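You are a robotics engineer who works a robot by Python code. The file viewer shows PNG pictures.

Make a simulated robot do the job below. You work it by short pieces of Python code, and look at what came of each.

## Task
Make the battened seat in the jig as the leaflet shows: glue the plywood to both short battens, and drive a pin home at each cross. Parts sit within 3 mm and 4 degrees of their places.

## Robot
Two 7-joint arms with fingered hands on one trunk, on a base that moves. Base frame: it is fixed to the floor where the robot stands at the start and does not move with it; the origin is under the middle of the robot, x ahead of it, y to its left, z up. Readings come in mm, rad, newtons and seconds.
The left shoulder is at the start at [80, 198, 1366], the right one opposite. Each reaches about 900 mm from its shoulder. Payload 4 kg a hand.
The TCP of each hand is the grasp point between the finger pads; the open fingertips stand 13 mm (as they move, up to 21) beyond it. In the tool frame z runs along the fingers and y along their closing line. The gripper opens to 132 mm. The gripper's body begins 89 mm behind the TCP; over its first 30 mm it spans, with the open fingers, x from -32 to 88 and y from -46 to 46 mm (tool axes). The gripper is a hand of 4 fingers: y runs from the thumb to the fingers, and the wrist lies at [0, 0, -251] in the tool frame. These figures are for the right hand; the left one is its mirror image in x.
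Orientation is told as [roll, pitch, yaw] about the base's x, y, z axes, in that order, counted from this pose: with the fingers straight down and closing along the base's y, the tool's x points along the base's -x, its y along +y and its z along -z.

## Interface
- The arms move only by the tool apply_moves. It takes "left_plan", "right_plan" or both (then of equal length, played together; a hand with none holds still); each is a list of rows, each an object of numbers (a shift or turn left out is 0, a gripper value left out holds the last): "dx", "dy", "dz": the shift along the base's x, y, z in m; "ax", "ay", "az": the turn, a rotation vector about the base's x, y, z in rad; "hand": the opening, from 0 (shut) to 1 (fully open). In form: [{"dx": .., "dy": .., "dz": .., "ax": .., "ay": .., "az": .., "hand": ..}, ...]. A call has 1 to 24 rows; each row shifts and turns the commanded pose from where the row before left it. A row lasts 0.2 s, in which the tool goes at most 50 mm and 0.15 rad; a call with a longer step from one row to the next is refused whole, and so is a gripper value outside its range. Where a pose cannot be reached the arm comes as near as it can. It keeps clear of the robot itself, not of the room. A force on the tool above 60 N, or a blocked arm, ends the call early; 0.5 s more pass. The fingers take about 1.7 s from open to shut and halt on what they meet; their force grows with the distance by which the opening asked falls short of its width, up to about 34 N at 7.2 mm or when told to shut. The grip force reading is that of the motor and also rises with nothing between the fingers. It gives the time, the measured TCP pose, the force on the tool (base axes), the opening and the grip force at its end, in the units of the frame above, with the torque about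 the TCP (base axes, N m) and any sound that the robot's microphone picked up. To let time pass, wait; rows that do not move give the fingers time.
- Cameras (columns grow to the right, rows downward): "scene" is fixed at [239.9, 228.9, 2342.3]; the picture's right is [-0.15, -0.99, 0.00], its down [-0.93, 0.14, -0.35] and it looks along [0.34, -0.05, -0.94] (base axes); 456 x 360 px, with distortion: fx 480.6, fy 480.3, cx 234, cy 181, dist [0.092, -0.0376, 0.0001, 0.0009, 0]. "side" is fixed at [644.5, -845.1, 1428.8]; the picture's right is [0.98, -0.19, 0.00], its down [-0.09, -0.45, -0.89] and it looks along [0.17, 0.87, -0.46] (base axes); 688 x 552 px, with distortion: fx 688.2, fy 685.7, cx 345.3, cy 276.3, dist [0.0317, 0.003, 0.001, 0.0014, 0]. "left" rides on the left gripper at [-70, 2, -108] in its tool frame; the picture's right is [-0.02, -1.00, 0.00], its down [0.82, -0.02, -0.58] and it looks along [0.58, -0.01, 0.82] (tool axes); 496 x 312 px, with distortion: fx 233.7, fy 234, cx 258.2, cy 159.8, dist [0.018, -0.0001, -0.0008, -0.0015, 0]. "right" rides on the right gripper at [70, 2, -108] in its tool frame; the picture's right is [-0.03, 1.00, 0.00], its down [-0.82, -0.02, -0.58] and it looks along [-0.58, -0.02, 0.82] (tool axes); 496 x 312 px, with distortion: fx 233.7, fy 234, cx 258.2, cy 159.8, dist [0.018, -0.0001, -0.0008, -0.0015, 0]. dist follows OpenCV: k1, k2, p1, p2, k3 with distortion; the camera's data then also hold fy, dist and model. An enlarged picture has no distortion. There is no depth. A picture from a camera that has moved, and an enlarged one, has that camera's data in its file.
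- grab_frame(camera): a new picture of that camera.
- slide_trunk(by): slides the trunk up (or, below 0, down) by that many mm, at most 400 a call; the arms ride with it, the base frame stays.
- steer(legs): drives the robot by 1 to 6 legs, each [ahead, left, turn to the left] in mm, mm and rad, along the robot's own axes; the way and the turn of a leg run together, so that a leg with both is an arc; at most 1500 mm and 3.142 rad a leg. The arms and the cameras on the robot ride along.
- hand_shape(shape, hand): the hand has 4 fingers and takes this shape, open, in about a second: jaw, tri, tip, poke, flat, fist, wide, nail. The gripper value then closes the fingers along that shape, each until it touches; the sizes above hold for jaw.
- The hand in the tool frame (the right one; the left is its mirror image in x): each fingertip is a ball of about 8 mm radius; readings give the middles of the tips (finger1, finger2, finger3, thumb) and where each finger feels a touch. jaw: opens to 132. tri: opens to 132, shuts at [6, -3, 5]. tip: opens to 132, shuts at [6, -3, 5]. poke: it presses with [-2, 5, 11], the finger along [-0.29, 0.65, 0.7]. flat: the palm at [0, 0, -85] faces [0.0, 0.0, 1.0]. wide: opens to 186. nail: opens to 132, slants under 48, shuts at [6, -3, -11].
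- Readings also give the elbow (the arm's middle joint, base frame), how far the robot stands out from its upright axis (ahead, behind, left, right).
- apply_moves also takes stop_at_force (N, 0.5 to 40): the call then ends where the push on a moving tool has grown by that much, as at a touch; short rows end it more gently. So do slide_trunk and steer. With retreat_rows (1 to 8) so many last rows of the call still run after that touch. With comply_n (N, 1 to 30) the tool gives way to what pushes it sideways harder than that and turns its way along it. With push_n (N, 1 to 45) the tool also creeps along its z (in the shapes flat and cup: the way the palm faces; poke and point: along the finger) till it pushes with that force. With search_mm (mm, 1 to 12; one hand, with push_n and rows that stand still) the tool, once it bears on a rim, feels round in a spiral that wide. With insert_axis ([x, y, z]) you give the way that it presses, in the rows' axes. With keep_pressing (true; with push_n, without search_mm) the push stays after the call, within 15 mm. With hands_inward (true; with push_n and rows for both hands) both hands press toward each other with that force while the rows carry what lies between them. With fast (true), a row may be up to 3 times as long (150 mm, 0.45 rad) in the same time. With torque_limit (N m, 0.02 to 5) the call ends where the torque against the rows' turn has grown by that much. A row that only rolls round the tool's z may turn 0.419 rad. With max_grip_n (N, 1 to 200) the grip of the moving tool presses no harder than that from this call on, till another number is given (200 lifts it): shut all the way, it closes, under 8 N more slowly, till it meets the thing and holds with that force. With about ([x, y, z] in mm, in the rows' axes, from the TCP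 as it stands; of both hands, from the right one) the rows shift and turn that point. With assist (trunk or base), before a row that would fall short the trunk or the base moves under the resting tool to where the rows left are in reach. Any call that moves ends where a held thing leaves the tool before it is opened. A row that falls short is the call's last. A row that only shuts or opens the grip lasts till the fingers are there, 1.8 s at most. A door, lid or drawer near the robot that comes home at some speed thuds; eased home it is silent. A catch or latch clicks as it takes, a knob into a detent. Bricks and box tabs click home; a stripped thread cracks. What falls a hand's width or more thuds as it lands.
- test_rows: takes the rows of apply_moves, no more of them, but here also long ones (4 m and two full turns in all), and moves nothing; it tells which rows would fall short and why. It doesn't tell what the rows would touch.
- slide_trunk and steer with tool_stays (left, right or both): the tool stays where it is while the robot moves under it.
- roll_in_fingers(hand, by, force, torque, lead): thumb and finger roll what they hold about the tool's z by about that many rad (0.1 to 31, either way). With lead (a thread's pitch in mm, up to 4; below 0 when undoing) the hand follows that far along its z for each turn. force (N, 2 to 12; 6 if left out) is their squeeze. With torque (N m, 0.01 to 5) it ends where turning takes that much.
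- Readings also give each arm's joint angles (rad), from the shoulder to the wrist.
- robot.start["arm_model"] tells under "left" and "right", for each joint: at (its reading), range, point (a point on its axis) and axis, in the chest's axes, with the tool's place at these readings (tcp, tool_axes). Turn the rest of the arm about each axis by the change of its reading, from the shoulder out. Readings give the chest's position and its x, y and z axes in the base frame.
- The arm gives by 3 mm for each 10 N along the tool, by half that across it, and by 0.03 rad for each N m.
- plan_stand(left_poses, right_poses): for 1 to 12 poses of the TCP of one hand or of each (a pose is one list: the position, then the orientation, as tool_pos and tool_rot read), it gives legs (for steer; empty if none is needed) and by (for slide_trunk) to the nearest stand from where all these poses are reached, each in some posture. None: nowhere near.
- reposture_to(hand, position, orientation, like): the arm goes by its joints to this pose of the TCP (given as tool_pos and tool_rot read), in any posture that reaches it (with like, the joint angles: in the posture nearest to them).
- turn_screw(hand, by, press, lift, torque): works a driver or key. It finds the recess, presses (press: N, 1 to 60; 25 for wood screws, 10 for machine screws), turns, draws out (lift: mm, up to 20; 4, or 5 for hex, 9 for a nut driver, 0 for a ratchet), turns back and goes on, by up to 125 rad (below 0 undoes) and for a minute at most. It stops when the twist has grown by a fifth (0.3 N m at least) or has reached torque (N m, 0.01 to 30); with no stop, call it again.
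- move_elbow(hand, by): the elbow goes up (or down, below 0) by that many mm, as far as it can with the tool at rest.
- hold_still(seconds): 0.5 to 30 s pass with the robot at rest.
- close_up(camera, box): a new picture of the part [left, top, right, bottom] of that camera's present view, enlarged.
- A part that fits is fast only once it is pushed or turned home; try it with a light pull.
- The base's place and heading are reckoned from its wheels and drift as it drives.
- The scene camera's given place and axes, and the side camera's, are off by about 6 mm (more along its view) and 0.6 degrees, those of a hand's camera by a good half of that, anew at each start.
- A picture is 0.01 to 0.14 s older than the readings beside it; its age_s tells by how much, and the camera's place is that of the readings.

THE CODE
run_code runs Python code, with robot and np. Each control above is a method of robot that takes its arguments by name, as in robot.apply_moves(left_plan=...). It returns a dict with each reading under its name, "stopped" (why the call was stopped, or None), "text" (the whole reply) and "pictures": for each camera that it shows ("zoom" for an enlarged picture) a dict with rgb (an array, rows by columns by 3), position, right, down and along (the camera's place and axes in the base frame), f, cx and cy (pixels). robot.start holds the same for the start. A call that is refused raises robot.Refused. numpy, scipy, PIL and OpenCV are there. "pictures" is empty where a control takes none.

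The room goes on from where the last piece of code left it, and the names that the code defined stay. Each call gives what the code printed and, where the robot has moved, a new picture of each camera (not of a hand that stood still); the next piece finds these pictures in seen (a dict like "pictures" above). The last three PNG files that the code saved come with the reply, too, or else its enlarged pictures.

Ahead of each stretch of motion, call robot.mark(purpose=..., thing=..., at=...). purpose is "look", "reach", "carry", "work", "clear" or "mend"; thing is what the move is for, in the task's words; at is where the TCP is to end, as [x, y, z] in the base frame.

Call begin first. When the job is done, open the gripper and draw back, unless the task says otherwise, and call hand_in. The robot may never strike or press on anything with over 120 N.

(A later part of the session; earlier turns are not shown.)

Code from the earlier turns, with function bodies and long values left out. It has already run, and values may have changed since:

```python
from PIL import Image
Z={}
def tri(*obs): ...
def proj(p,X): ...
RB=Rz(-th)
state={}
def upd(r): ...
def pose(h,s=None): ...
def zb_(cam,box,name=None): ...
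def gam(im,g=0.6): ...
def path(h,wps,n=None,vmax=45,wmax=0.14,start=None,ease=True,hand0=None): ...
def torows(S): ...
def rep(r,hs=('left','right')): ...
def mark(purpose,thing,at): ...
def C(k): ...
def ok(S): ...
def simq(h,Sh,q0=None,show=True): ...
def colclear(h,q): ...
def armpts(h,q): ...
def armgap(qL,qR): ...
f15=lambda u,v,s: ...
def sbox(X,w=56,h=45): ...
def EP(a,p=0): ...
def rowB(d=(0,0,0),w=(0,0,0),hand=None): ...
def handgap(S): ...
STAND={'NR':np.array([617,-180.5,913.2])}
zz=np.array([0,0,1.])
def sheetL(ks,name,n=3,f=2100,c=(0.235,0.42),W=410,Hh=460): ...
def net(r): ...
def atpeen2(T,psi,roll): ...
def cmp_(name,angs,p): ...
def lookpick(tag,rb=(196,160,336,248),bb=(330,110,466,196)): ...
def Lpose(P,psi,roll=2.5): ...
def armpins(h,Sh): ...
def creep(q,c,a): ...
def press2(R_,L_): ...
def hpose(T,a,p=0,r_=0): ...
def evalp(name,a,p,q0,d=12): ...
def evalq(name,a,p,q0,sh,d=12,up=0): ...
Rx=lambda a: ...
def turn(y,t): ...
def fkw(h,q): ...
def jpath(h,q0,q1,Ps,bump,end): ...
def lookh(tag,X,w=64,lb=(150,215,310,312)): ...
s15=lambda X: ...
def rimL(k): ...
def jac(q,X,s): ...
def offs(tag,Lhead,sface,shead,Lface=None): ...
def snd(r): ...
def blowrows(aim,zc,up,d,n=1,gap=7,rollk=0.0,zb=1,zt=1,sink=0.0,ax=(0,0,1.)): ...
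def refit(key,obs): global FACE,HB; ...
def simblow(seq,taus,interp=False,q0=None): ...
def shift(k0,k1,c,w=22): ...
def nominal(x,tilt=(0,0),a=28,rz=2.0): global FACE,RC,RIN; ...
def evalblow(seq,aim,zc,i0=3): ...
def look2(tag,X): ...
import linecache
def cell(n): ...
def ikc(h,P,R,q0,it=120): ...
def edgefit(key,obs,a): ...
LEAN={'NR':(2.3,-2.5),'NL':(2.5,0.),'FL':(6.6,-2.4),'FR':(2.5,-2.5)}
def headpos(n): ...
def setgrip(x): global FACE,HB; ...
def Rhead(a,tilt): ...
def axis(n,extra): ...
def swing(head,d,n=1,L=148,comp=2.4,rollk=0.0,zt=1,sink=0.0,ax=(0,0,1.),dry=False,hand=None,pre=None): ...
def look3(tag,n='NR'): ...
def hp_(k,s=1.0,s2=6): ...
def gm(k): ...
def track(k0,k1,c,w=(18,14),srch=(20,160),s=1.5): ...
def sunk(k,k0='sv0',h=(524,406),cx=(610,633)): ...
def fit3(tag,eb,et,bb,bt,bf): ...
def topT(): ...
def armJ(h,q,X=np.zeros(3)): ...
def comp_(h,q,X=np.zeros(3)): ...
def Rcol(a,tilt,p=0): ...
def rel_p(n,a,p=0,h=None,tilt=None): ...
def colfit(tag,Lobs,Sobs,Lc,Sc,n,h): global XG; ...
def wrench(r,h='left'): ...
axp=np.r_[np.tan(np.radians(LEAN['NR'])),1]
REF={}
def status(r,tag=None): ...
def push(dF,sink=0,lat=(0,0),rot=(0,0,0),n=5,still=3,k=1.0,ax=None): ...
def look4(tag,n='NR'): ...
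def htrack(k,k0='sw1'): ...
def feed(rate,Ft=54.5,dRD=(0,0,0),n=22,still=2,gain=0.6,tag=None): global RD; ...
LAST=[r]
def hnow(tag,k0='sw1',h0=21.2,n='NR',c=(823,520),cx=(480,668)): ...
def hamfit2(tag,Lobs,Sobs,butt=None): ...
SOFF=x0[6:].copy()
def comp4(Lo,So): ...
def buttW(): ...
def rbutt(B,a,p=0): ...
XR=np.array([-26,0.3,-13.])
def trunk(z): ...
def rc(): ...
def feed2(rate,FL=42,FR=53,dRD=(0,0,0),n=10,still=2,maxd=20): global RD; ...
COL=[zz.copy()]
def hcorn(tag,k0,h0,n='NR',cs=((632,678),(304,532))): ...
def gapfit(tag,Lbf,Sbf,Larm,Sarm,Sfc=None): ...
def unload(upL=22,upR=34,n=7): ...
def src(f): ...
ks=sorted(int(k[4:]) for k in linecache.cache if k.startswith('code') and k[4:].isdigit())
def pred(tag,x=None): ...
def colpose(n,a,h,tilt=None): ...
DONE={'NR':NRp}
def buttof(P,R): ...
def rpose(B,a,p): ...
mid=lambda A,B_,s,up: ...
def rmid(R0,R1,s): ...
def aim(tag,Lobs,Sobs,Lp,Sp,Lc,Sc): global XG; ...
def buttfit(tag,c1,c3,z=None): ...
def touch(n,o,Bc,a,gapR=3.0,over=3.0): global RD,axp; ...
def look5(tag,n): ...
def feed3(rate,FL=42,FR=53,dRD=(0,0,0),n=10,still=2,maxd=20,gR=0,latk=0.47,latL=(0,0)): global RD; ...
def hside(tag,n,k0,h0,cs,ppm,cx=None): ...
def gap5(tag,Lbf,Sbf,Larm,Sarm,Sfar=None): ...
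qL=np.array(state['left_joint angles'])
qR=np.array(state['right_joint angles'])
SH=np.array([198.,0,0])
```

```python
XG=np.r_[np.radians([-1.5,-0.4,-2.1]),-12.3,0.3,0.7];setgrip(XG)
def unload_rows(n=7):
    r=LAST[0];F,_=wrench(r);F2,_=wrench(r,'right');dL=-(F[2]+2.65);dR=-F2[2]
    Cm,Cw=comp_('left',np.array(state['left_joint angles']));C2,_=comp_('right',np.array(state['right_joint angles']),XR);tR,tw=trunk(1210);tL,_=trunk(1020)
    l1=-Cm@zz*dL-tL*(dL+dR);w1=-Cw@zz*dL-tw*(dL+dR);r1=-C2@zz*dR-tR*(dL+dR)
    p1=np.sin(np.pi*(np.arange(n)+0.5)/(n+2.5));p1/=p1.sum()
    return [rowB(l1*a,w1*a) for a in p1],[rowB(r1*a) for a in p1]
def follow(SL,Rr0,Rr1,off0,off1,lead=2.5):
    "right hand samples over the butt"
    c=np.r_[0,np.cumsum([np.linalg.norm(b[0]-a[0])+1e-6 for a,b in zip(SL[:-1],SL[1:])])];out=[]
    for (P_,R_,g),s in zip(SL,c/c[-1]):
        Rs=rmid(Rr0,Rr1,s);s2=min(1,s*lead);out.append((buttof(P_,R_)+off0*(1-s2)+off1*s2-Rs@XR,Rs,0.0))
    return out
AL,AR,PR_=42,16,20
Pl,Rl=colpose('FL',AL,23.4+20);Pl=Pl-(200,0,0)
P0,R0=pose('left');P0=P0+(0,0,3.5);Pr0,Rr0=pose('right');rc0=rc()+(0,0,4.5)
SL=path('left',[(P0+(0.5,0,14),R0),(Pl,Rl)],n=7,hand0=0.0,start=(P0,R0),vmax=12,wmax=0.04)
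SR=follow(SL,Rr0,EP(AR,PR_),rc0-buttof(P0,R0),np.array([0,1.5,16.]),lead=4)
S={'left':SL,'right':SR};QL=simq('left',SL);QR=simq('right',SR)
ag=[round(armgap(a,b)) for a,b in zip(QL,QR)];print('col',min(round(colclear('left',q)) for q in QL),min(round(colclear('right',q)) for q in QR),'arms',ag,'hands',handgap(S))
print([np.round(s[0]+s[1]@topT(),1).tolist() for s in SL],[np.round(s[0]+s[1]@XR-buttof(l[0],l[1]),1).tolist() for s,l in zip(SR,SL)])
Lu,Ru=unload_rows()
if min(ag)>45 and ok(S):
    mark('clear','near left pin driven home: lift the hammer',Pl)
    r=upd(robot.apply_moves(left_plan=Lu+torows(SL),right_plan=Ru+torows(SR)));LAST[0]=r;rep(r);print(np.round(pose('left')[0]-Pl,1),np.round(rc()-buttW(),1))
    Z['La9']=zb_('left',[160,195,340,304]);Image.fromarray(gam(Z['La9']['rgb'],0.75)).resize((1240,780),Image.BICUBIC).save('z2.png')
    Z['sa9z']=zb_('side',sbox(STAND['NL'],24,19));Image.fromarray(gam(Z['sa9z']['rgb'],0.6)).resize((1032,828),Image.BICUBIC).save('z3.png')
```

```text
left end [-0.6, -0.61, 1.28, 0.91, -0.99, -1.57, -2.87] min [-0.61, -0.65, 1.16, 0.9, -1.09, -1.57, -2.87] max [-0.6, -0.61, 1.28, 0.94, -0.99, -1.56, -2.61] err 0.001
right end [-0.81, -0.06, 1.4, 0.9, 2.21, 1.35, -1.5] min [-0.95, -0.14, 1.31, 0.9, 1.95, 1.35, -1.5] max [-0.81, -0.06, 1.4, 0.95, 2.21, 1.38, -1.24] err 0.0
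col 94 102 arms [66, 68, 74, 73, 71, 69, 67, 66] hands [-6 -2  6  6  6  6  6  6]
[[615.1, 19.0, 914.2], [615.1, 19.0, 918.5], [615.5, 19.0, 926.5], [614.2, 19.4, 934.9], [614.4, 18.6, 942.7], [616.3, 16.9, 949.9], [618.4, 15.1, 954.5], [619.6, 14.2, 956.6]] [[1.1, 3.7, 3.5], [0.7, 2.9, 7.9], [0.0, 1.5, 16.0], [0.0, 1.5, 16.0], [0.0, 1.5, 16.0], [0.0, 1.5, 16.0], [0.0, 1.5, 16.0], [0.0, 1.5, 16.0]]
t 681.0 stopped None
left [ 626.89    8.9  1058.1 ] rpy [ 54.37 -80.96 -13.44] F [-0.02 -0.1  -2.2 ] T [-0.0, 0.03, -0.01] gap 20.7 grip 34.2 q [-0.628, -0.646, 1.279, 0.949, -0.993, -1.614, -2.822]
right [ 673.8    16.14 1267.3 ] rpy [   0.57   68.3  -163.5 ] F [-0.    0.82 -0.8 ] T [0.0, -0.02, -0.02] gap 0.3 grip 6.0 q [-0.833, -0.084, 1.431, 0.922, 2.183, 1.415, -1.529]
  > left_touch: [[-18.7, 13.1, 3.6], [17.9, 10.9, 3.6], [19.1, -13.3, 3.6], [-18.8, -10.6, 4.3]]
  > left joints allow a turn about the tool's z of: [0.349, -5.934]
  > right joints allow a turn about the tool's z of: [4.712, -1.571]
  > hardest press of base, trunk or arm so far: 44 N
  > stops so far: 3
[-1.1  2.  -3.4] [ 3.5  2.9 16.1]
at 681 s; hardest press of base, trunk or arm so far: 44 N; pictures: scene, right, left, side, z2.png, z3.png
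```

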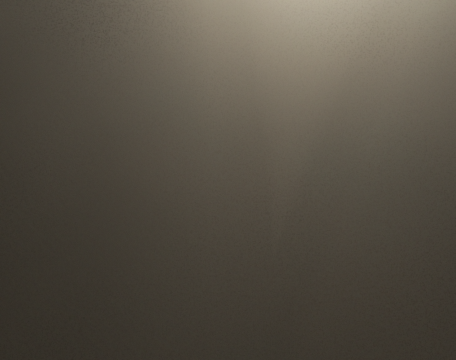

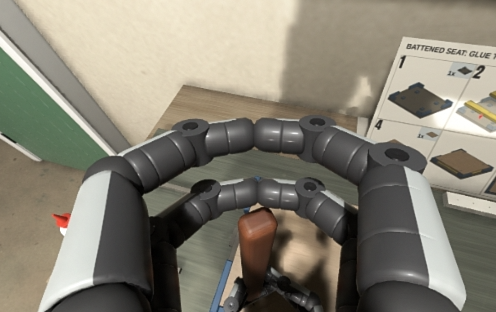

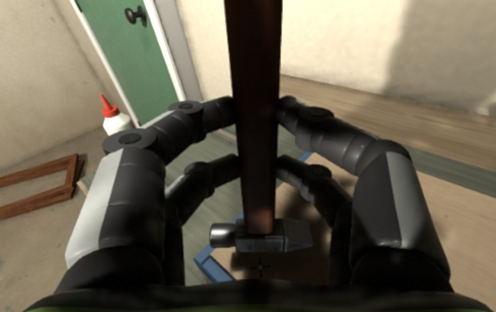

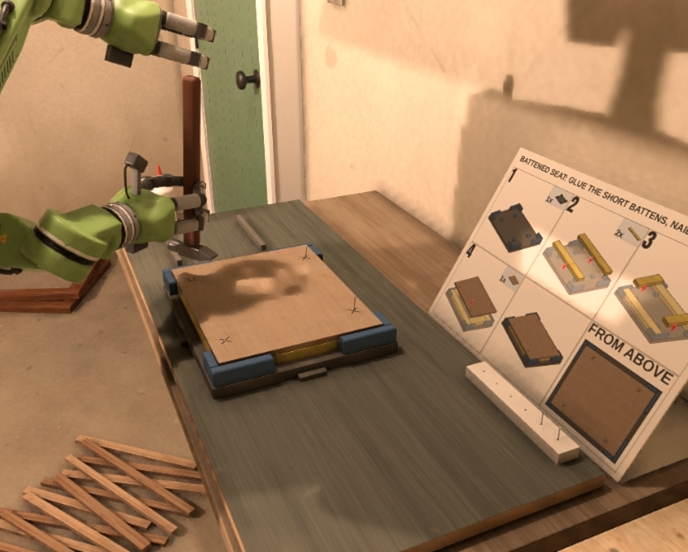

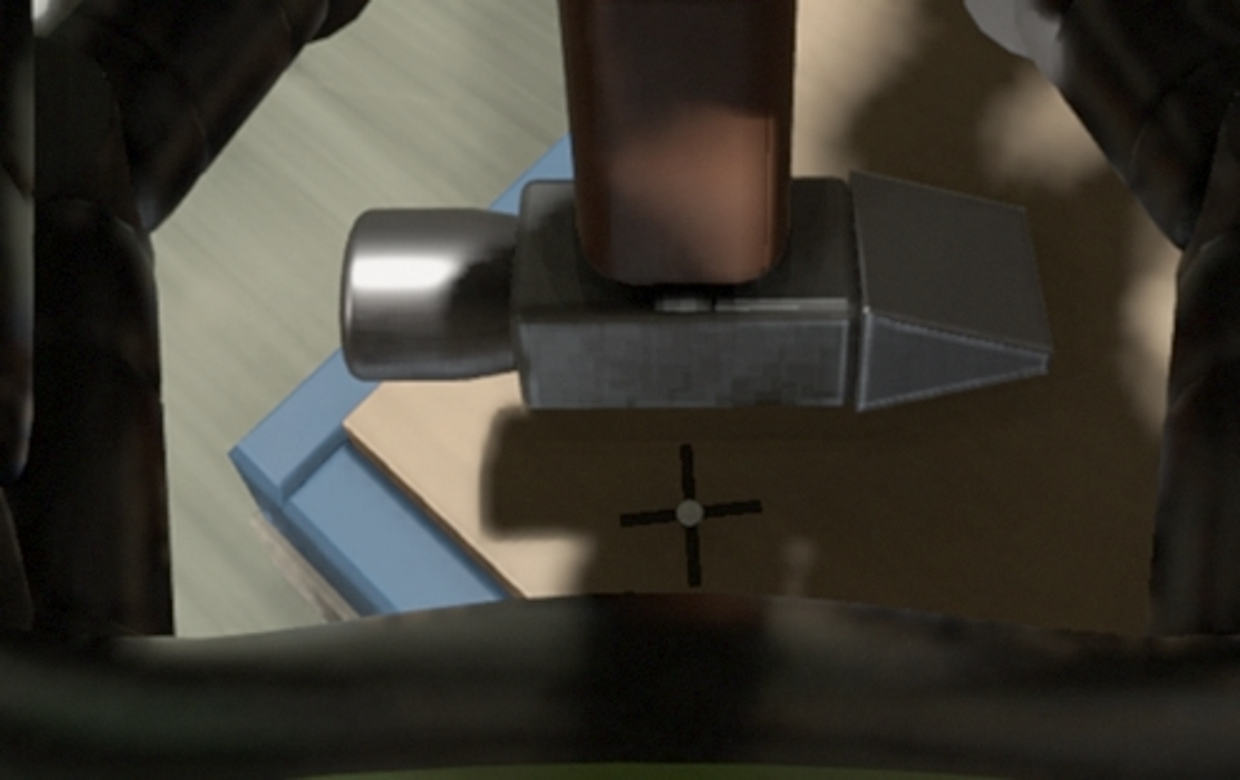

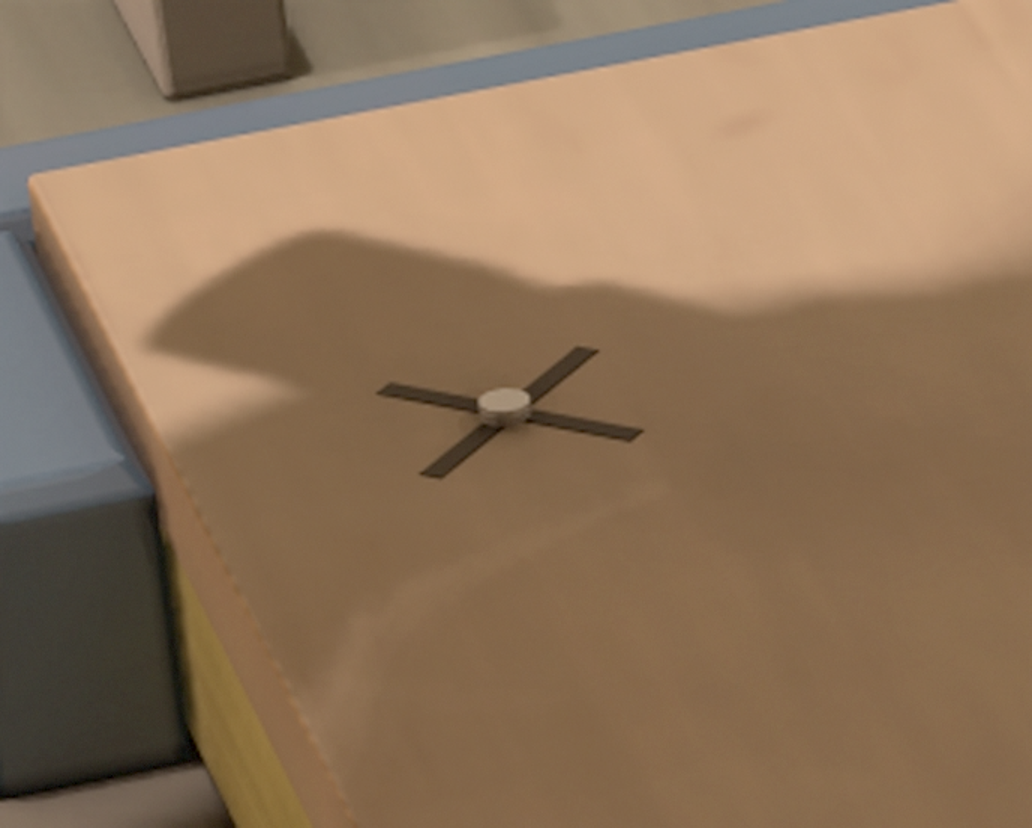

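```python
DONE['NL']=STAND.pop('NL')
mark('carry','hammer to the far left pin',pose('left')[0]+(199,0,0))
r=upd(robot.steer(legs=[[199,0,0]]));rep(r);print(r['robot x, y, heading'],RB@np.array(r['chest position']))
lookh('b0',STAND['FL']+(0,0,32),w=60,lb=(160,195,340,304));pred('b0')
for nm,X in(('cross',STAND['FL']),('head',headpos('FL'))): print(nm,np.round((proj(C('Lb0'),X)+0.5)*2.5),np.round((proj(C('sb0'),X+SOFF)+0.5)*1.5))
```

```text
t 683.3 stopped None
left [ 826.93    8.85 1057.  ] rpy [ 54.09 -80.9  -13.38] F [ 0.85 -0.73 -2.2 ] T [-0.03, -0.0, 0.0] gap 20.7 grip 33.9 q [-0.628, -0.646, 1.278, 0.949, -0.995, -1.614, -2.819]
right [ 875.06   13.53 1265.5 ] rpy [   0.69   67.9  -163.73] F [-0.07 -0.29  0.3 ] T [-0.02, 0.05, 0.01] gap 0.3 grip 5.5 q [-0.831, -0.084, 1.433, 0.92, 2.183, 1.419, -1.532]
  > left_touch: [[-18.6, 13.0, 3.7], [18.3, 11.1, 3.9], [19.6, -12.8, 3.4], [-18.9, -11.4, 3.8]]
  > hardest press of base, trunk or arm so far: 44 N
  > stops so far: 3
[318.4, -81.9, 0.236] [ 290.24 -156.38 1361.6 ]
eb [1025.  226.] [1029.  323.]
bb [852. 186.] [833. 188.]
bt [867. 328.] [746. 252.]
et [1055.  368.] [945. 388.]
bf [858. 428.] [732. 446.]
cross [677. 538.] [533. 723.]
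head [677. 444.] [555. 510.]
at 683 s; hardest press of base, trunk or arm so far: 44 N; pictures: scene, right, left, side, z2.png, z3.png
```

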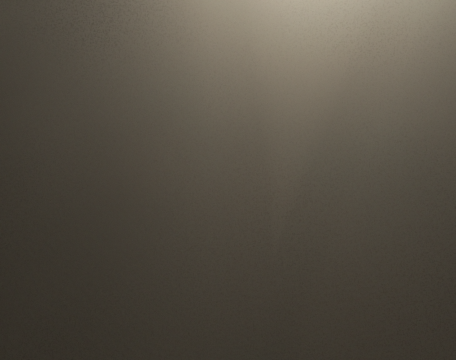

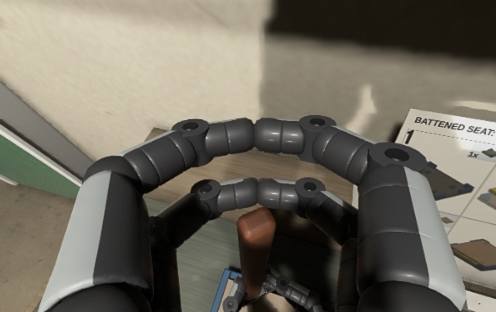

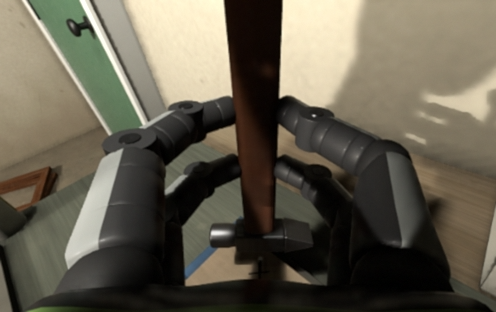

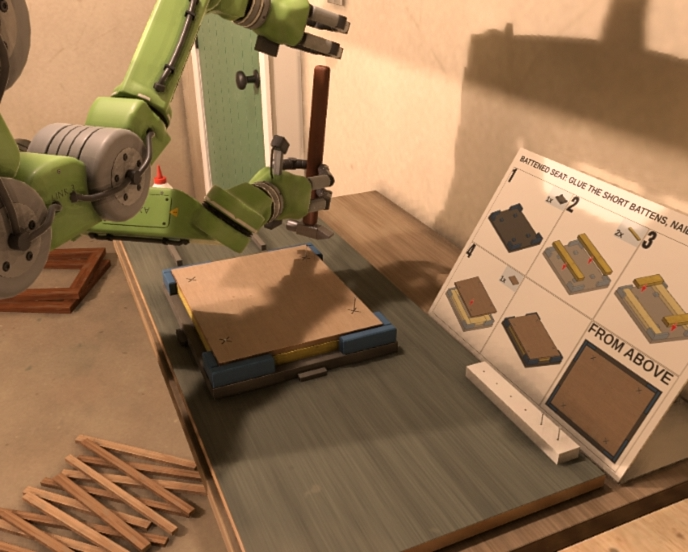

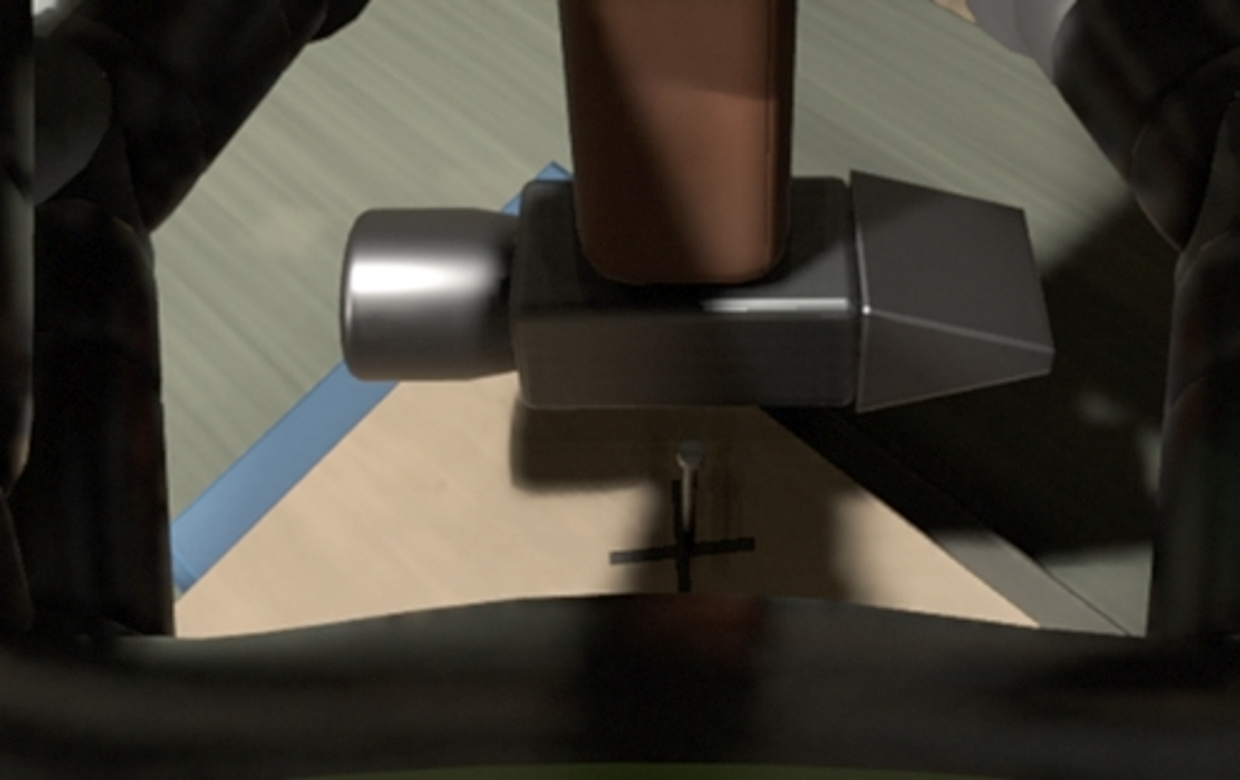

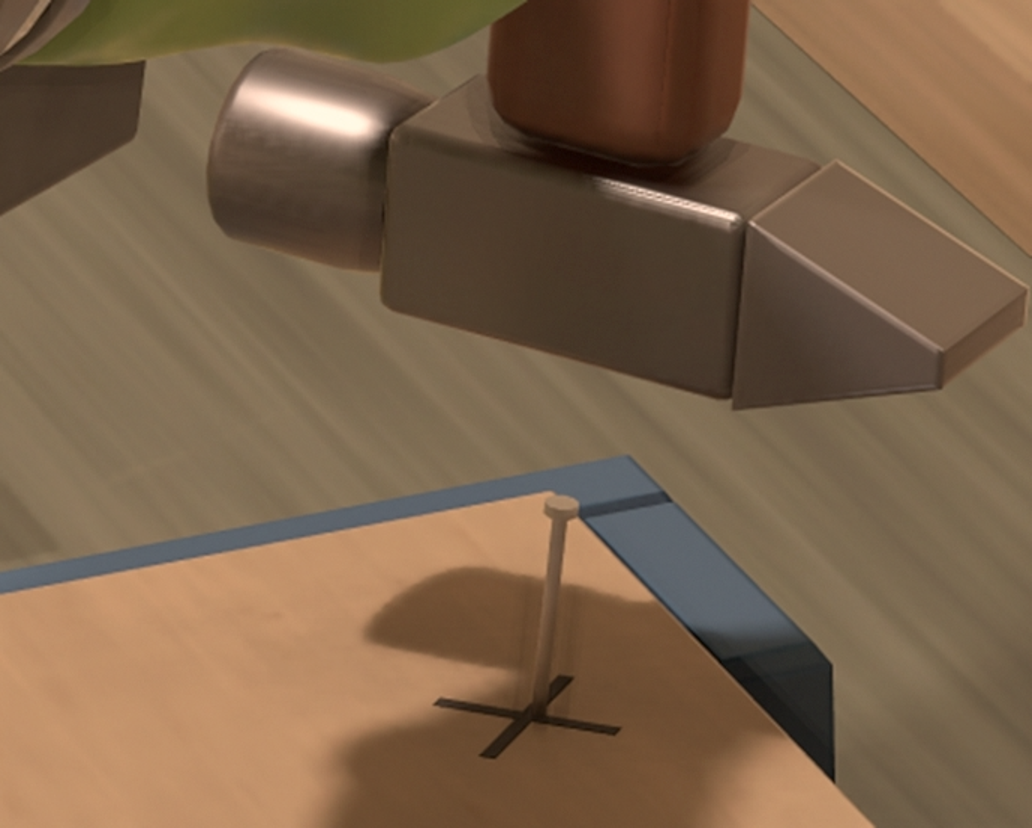

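```python
o=aim('b0',dict(eb=(1024,210),bb=(851,170),bt=(866,311),et=(1053,352),bf=(858,412)),dict(eb=(1027,289),bb=(836,160),bt=(751,224),et=(942,352),bf=(733,409)),(691,453),(561,503),(686,549),(538,716))
Z['Rb0']=zb_('right',[190,150,330,238]);Image.fromarray(gam(Z['Rb0']['rgb'],0.7)).resize((1240,780),Image.BICUBIC).save('z2.png')
qL=np.array(state['left_joint angles']);qR=np.array(state['right_joint angles'])
a=armpts('left',qL);print(np.round(a[::2]),armgap(qL,qR));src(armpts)
```

```text
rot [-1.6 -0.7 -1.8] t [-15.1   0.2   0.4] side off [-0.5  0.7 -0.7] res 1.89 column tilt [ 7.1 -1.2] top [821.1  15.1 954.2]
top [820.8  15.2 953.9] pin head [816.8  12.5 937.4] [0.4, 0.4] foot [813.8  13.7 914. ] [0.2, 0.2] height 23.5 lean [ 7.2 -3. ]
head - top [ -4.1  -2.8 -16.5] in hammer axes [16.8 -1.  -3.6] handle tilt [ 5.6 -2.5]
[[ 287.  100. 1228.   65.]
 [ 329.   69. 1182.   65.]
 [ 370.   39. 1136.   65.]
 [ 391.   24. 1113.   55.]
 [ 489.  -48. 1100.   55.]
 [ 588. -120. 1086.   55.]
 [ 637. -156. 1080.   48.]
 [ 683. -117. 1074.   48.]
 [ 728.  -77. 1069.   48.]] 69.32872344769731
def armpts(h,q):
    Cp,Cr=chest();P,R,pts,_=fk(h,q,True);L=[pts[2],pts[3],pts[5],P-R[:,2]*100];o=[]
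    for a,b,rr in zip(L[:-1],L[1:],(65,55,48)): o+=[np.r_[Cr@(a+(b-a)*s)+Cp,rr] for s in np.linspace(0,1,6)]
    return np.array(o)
at 683 s; hardest press of base, trunk or arm so far: 44 N; pictures: z2.png
```

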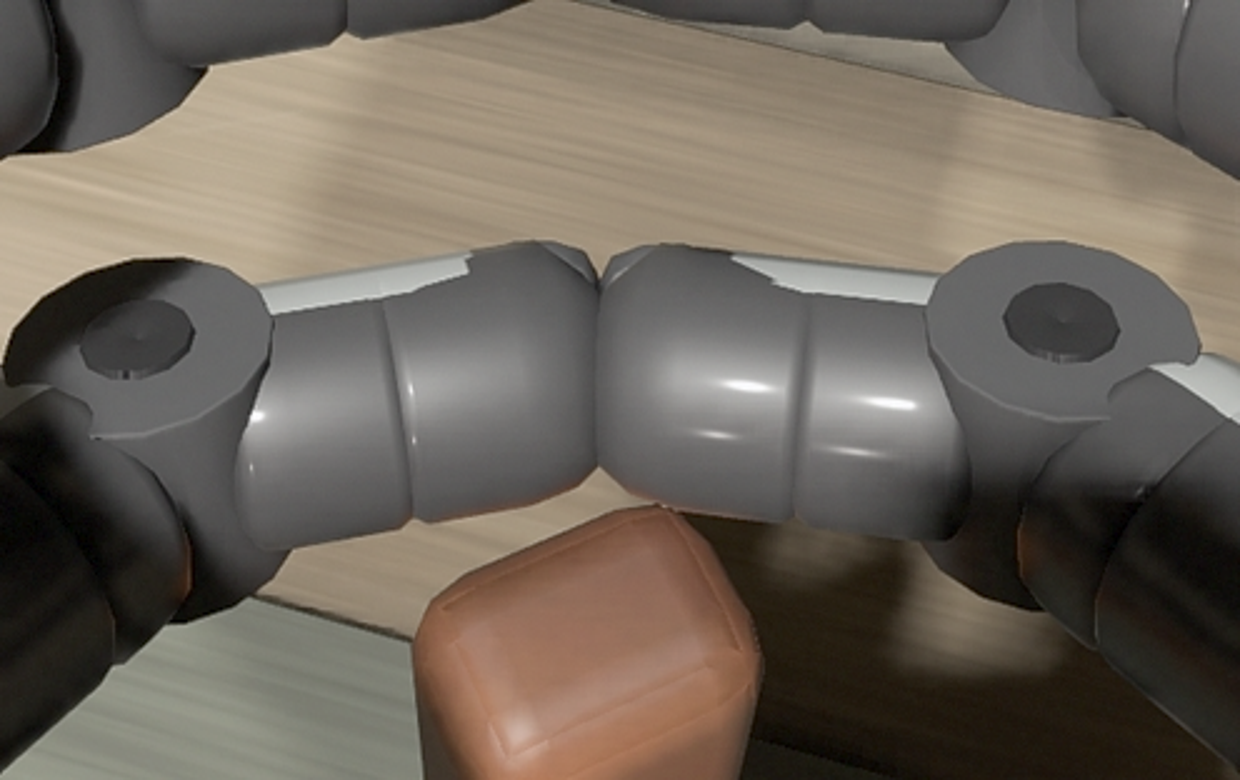

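```python
Bc=buttfit('Rb0',(452,640),(715,660))
LEAN['FL']=(7.0,-2.7)
L,Rr=touch('FL',o,Bc,AL,gapR=4.0)
t_=robot.test_rows(left_plan=L,right_plan=Rr)['text'];print(t_[:200])
if t_.startswith('every row'):
    mark('work','drive the far left pin home by a steady push with the hammer',REF['P']-axp*22)
    r=upd(robot.apply_moves(left_plan=L,right_plan=Rr));LAST[0]=r;status(r);print('right',wrench(r,'right')[0],rc()-np.r_[REF['B'],buttW()[2]],state['left_joint angles'],state['right_joint angles'])
    look5('b1','FL');Z['Rb1']=zb_('right',[190,150,330,238]);Image.fromarray(gam(Z['Rb1']['rgb'],0.7)).resize((620,390),Image.BICUBIC).save('z3.png')
```

```text
butt by right camera [ 848.7    8.5 1232.4] diag 18.1 by left [ 849.9    5.4 1233.4] rc [ 854.1    7.3 1246.3]
turn [0.16 1.36 0.04] left [ -4.1  -2.8 -16.5] right [ -2.5  -2.6 -27.1]
every row is in reach
left fingertips at the last pose, as now bent (base frame): [[790.0, 216.0, 1058.0], [786.0, 215.0, 1022.0], [811.0, 197.0, 1017.0], [816.0, 198.0, 1055.0]]
right fingertips at t
t 686.0 None F [ 0.4 -0.3  2.6] dir deg [ 4.2 -3. ] Tgrip [-0.04 -0.03  0.04] rot err [ 0.17 -0.2  -0.17] P-ref [-0.8  0.5 -0.7] gap 20.7 grip 33.9
right [ 0.17 -0.08 -0.17] [-3.26 -0.92  6.54] [-0.637, -0.62, 1.246, 0.915, -0.988, -1.623, -2.796] [-0.831, -0.148, 1.407, 0.967, 2.192, 1.37, -1.489]
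at 686 s; hardest press of base, trunk or arm so far: 44 N; pictures: scene, right, left, side, z2.png, z3.png
```

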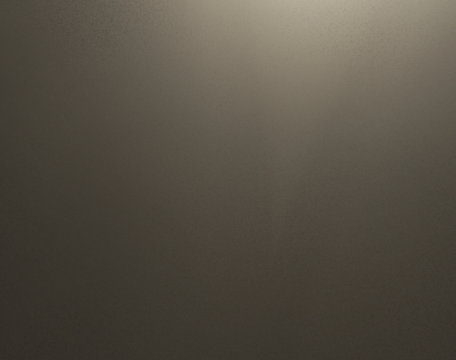

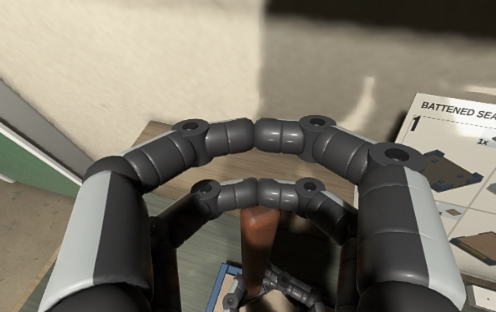

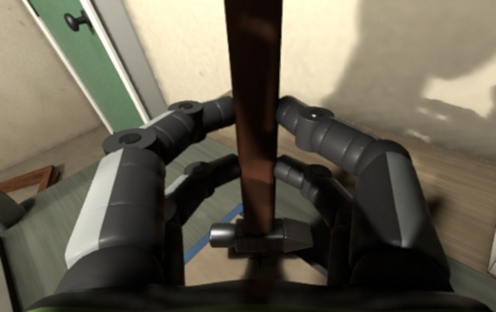

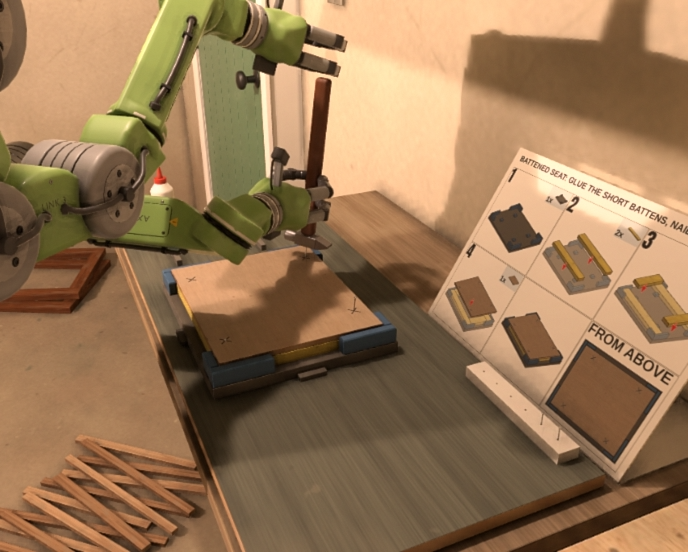

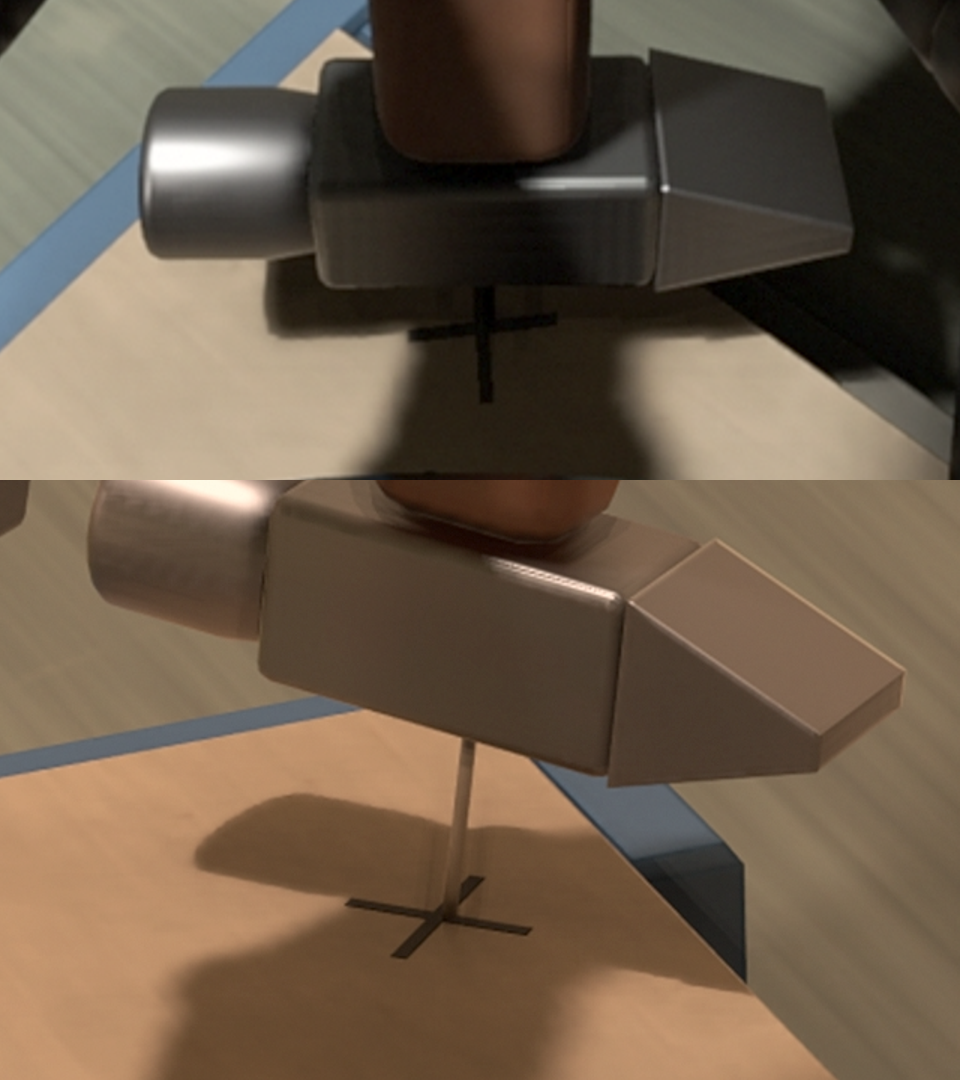

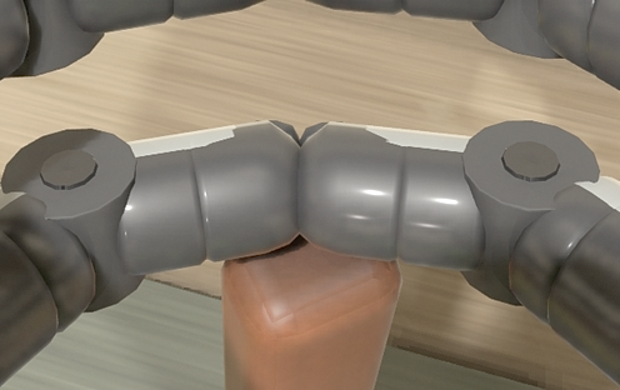

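```python
REF['B']=REF['B']+(-1.5,0)
r=feed3(0,FL=22,FR=0,n=5,gR=4.8,latk=0);print(np.round(rc()-buttW(),1))
look5('b2','FL');Z['Rb2_']=zb_('right',[190,150,330,238]);Image.fromarray(gam(Z['Rb2_']['rgb'],0.7)).resize((620,390),Image.BICUBIC).save('z3.png')
```

```text
t 688.3 None L [ 2.5 -0.4 19.9] R [ 0.1 -0.   0.1] sum [ 2.6 -0.4 22.6] dir [ 6.5 -1.1] Tg [ 0.12  0.03 -0.01] rot [ 0.3 -0.   0.1] P-ref [-1.7 -1.1 -1.3] butt [   0.6    1.  1217. ]
[-0.5  6.   2.2]
at 688 s; hardest press of base, trunk or arm so far: 44 N; pictures: scene, right, side, z2.png, z3.png
```

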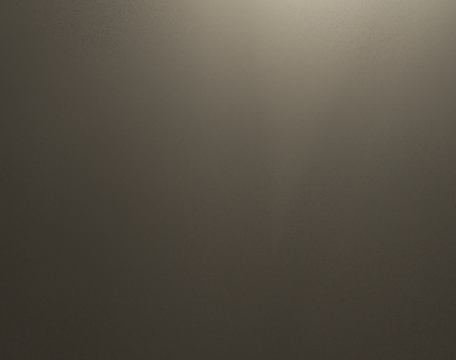

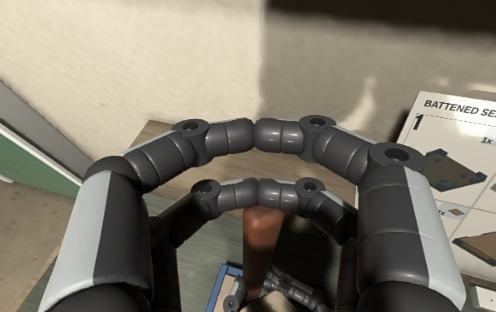

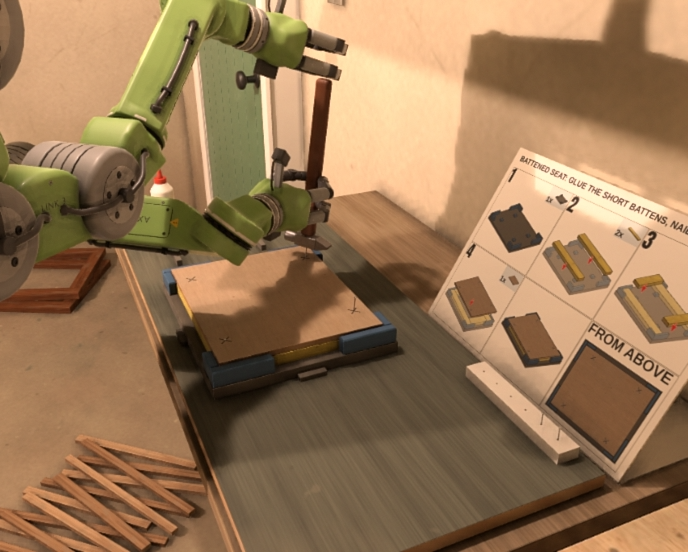

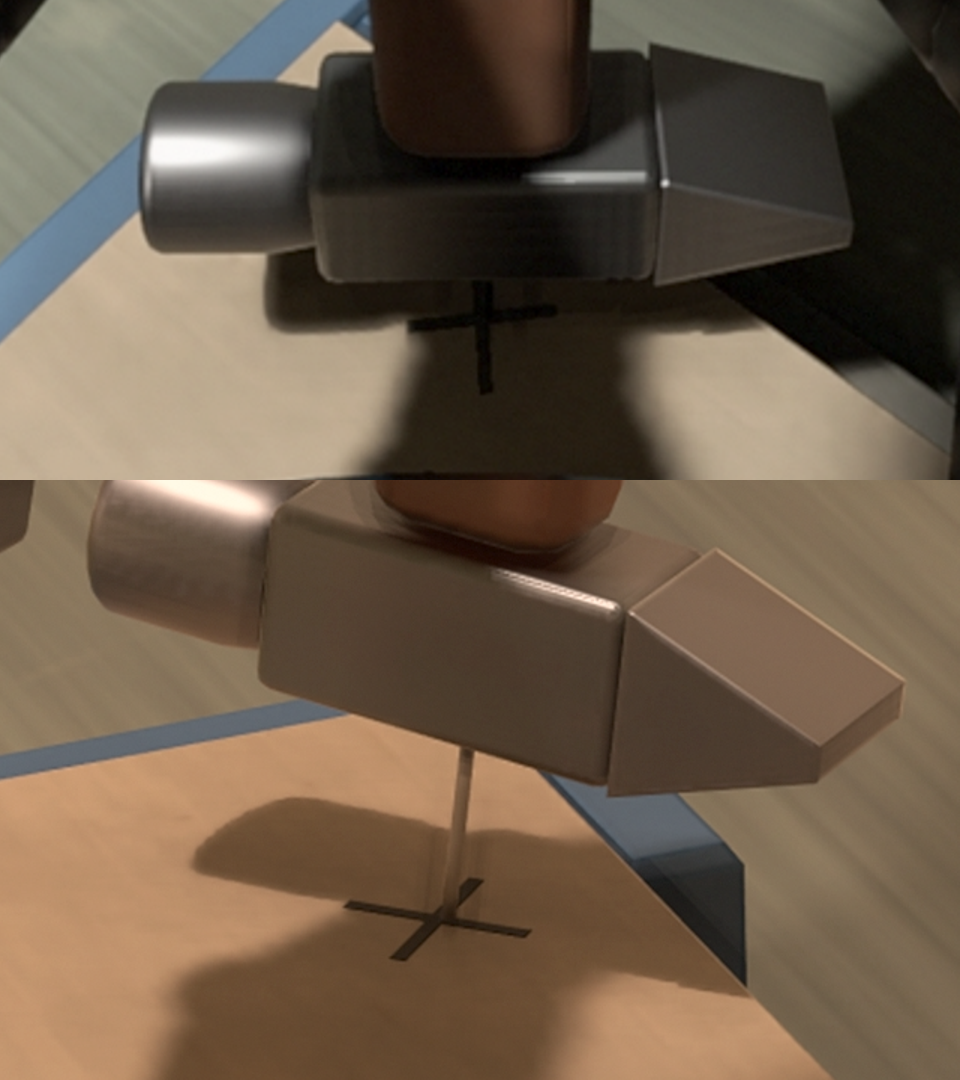

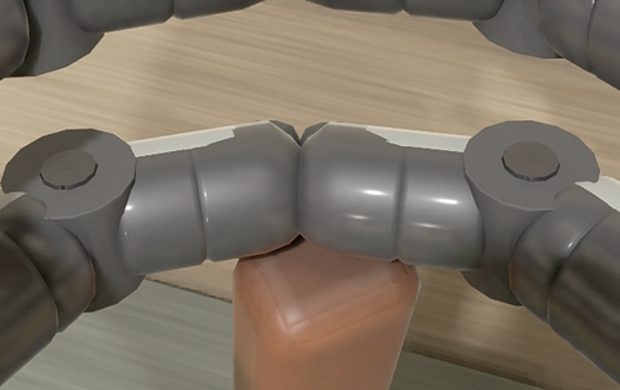

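```python
REF['B']=REF['B']+(0.4,-2.2)
r=feed3(0.3,FL=36,FR=11,n=6,gR=2.7,latk=0.3);print(np.round(rc()-buttW(),1))
CS=((680,466),(890,415),(975,350),(345,190));CX=(468,618)
h=hside('b3','FL','sb1',23.3,CS,9.1,CX)
look5('b3','FL');Z['Rb3_']=zb_('right',[190,150,330,238]);Image.fromarray(gam(Z['Rb3_']['rgb'],0.7)).resize((620,390),Image.BICUBIC).save('z3.png')
```

```text
t 690.0 None L [ 4.5 -2.9 32.5] R [ 1.4  0.7 11.9] sum [ 5.8 -2.2 47.1] dir [ 7.1 -2.7] Tg [ 0.15 -0.01  0.  ] rot [0.4 0.3 0.1] P-ref [-0.8 -1.8 -3. ] butt [  -1.2   -0.3 1213.2]
[-3.6  3.6  0.3]
   height 21.18 [([-1.5, 21.4], 0.61), ([-1.7, 23.9], 0.98), ([-1.8, 22.7], 0.96), ([2.9, 16.6], 0.72)] [-0.7  2.8]
at 690 s; hardest press of base, trunk or arm so far: 44 N; pictures: scene, side, z2.png, z3.png
```

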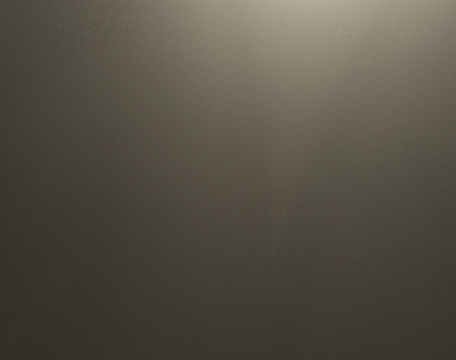

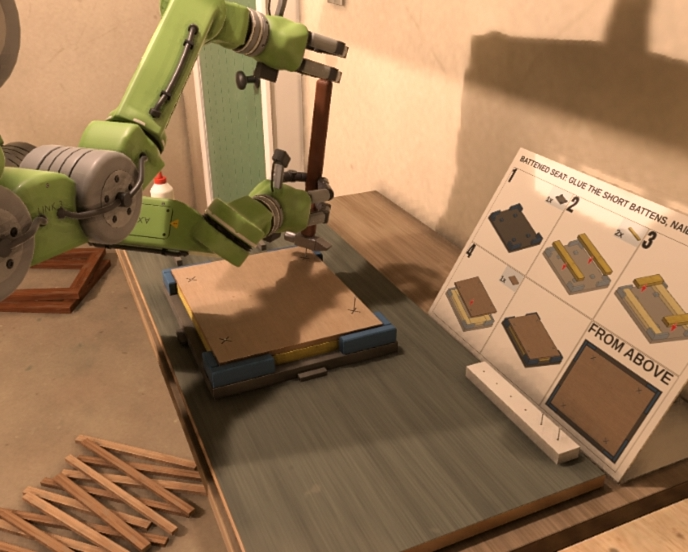

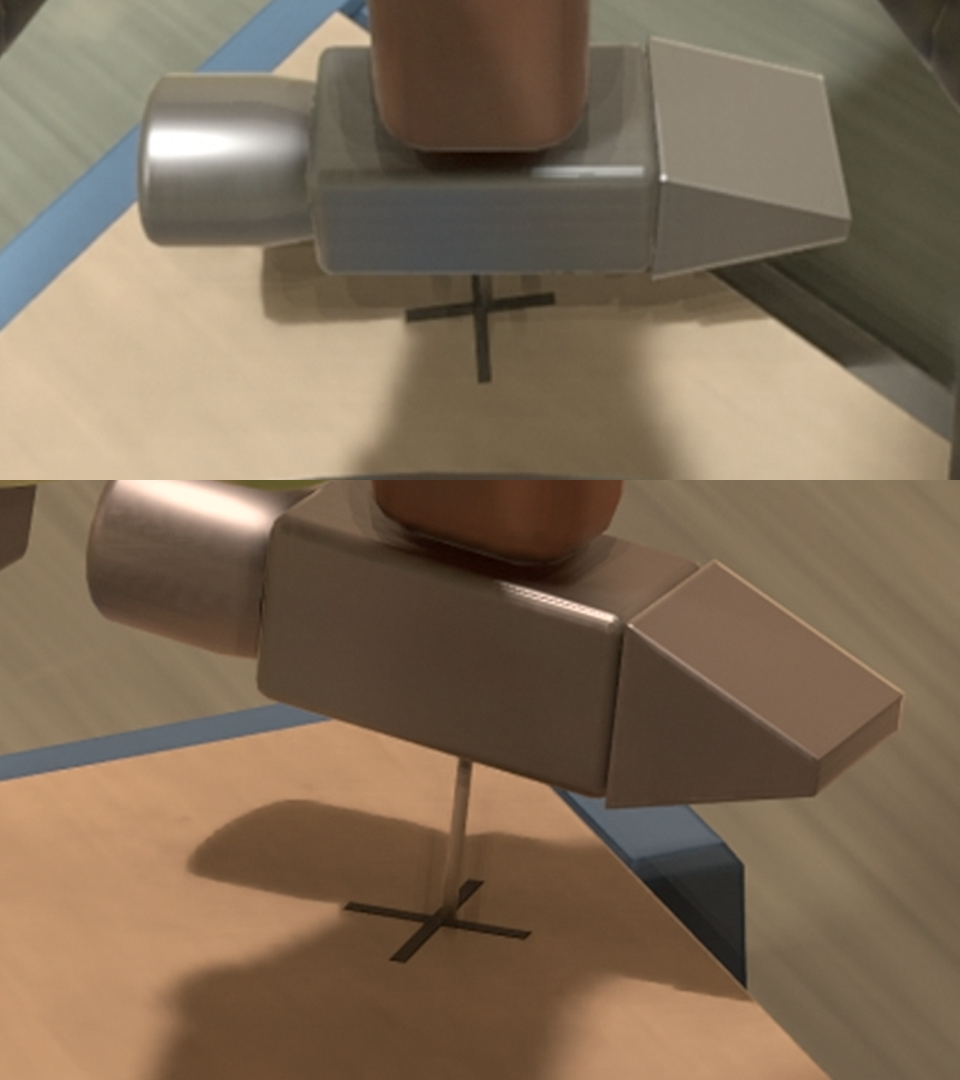

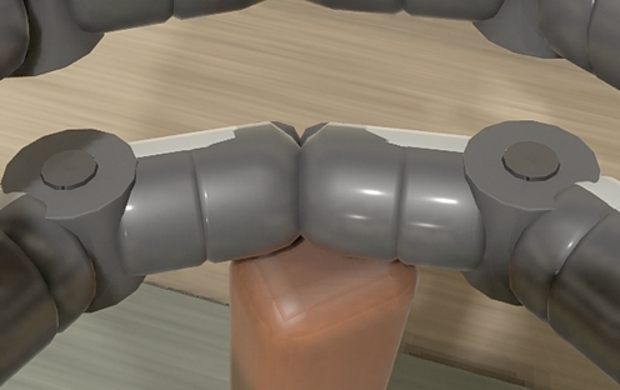

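```python
CS=((890,415),(975,350),(703,282))
r=feed3(0.7,FL=38,FR=28,n=12,latk=0.3);h=hside('b4','FL','sb1',23.3,CS,9.1,CX)
F=wrench(r)[0]+wrench(r,'right')[0]+(0,0,2.65);dev=np.degrees(np.arccos(F@COL[0]/np.linalg.norm(F)));print('dev',dev)
if not r['stopped'] and 15<h<20.5 and dev<2 and F[2]>52:
    r=feed3(1.3,FL=39,FR=40,n=14,dRD=(-0.3,-0.8,0),latk=0.3);h=hside('b4','FL','sb1',23.3,CS,9.1,CX)
look5('b4','FL');Z['Rb4_']=zb_('right',[190,150,330,238]);Image.fromarray(gam(Z['Rb4_']['rgb'],0.7)).resize((620,390),Image.BICUBIC).save('z3.png')
```

```text
t 692.9 None L [ 2.8 -1.9 34.5] R [ 4.2  0.7 26.3] sum [ 7.  -1.2 63.5] dir [ 6.3 -1.1] Tg [ 0.19  0.01 -0.01] rot [ 0.2  0.6 -0.3] P-ref [-1.3 -3.1 -8.2] butt [   0.9    0.4 1209.1]
   height 17.04 [([-5.3, 61.6], 0.96), ([-5.0, 60.4], 0.94), ([-4.0, 58.6], 0.95)] [-1.3  3.5]
dev 1.7279502413750998
t 696.2 None L [ 2.9 -1.4 37.2] R [ 5.5 -0.5 38.4] sum [ 8.4 -1.9 78.2] dir [ 6.2 -1.4] Tg [ 0.18  0.04 -0.04] rot [0.2 0.6 0.1] P-ref [ -1.3  -2.5 -11.1] butt [   1.2   -1.  1205.1]
   height 13.04 [([-7.8, 96.1], 0.93), ([-8.2, 94.4], 0.93), ([-7.8, 97.0], 0.95)] [-3.   2.8]
at 696 s; hardest press of base, trunk or arm so far: 44 N; pictures: scene, right, left, side, z2.png, z3.png
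```

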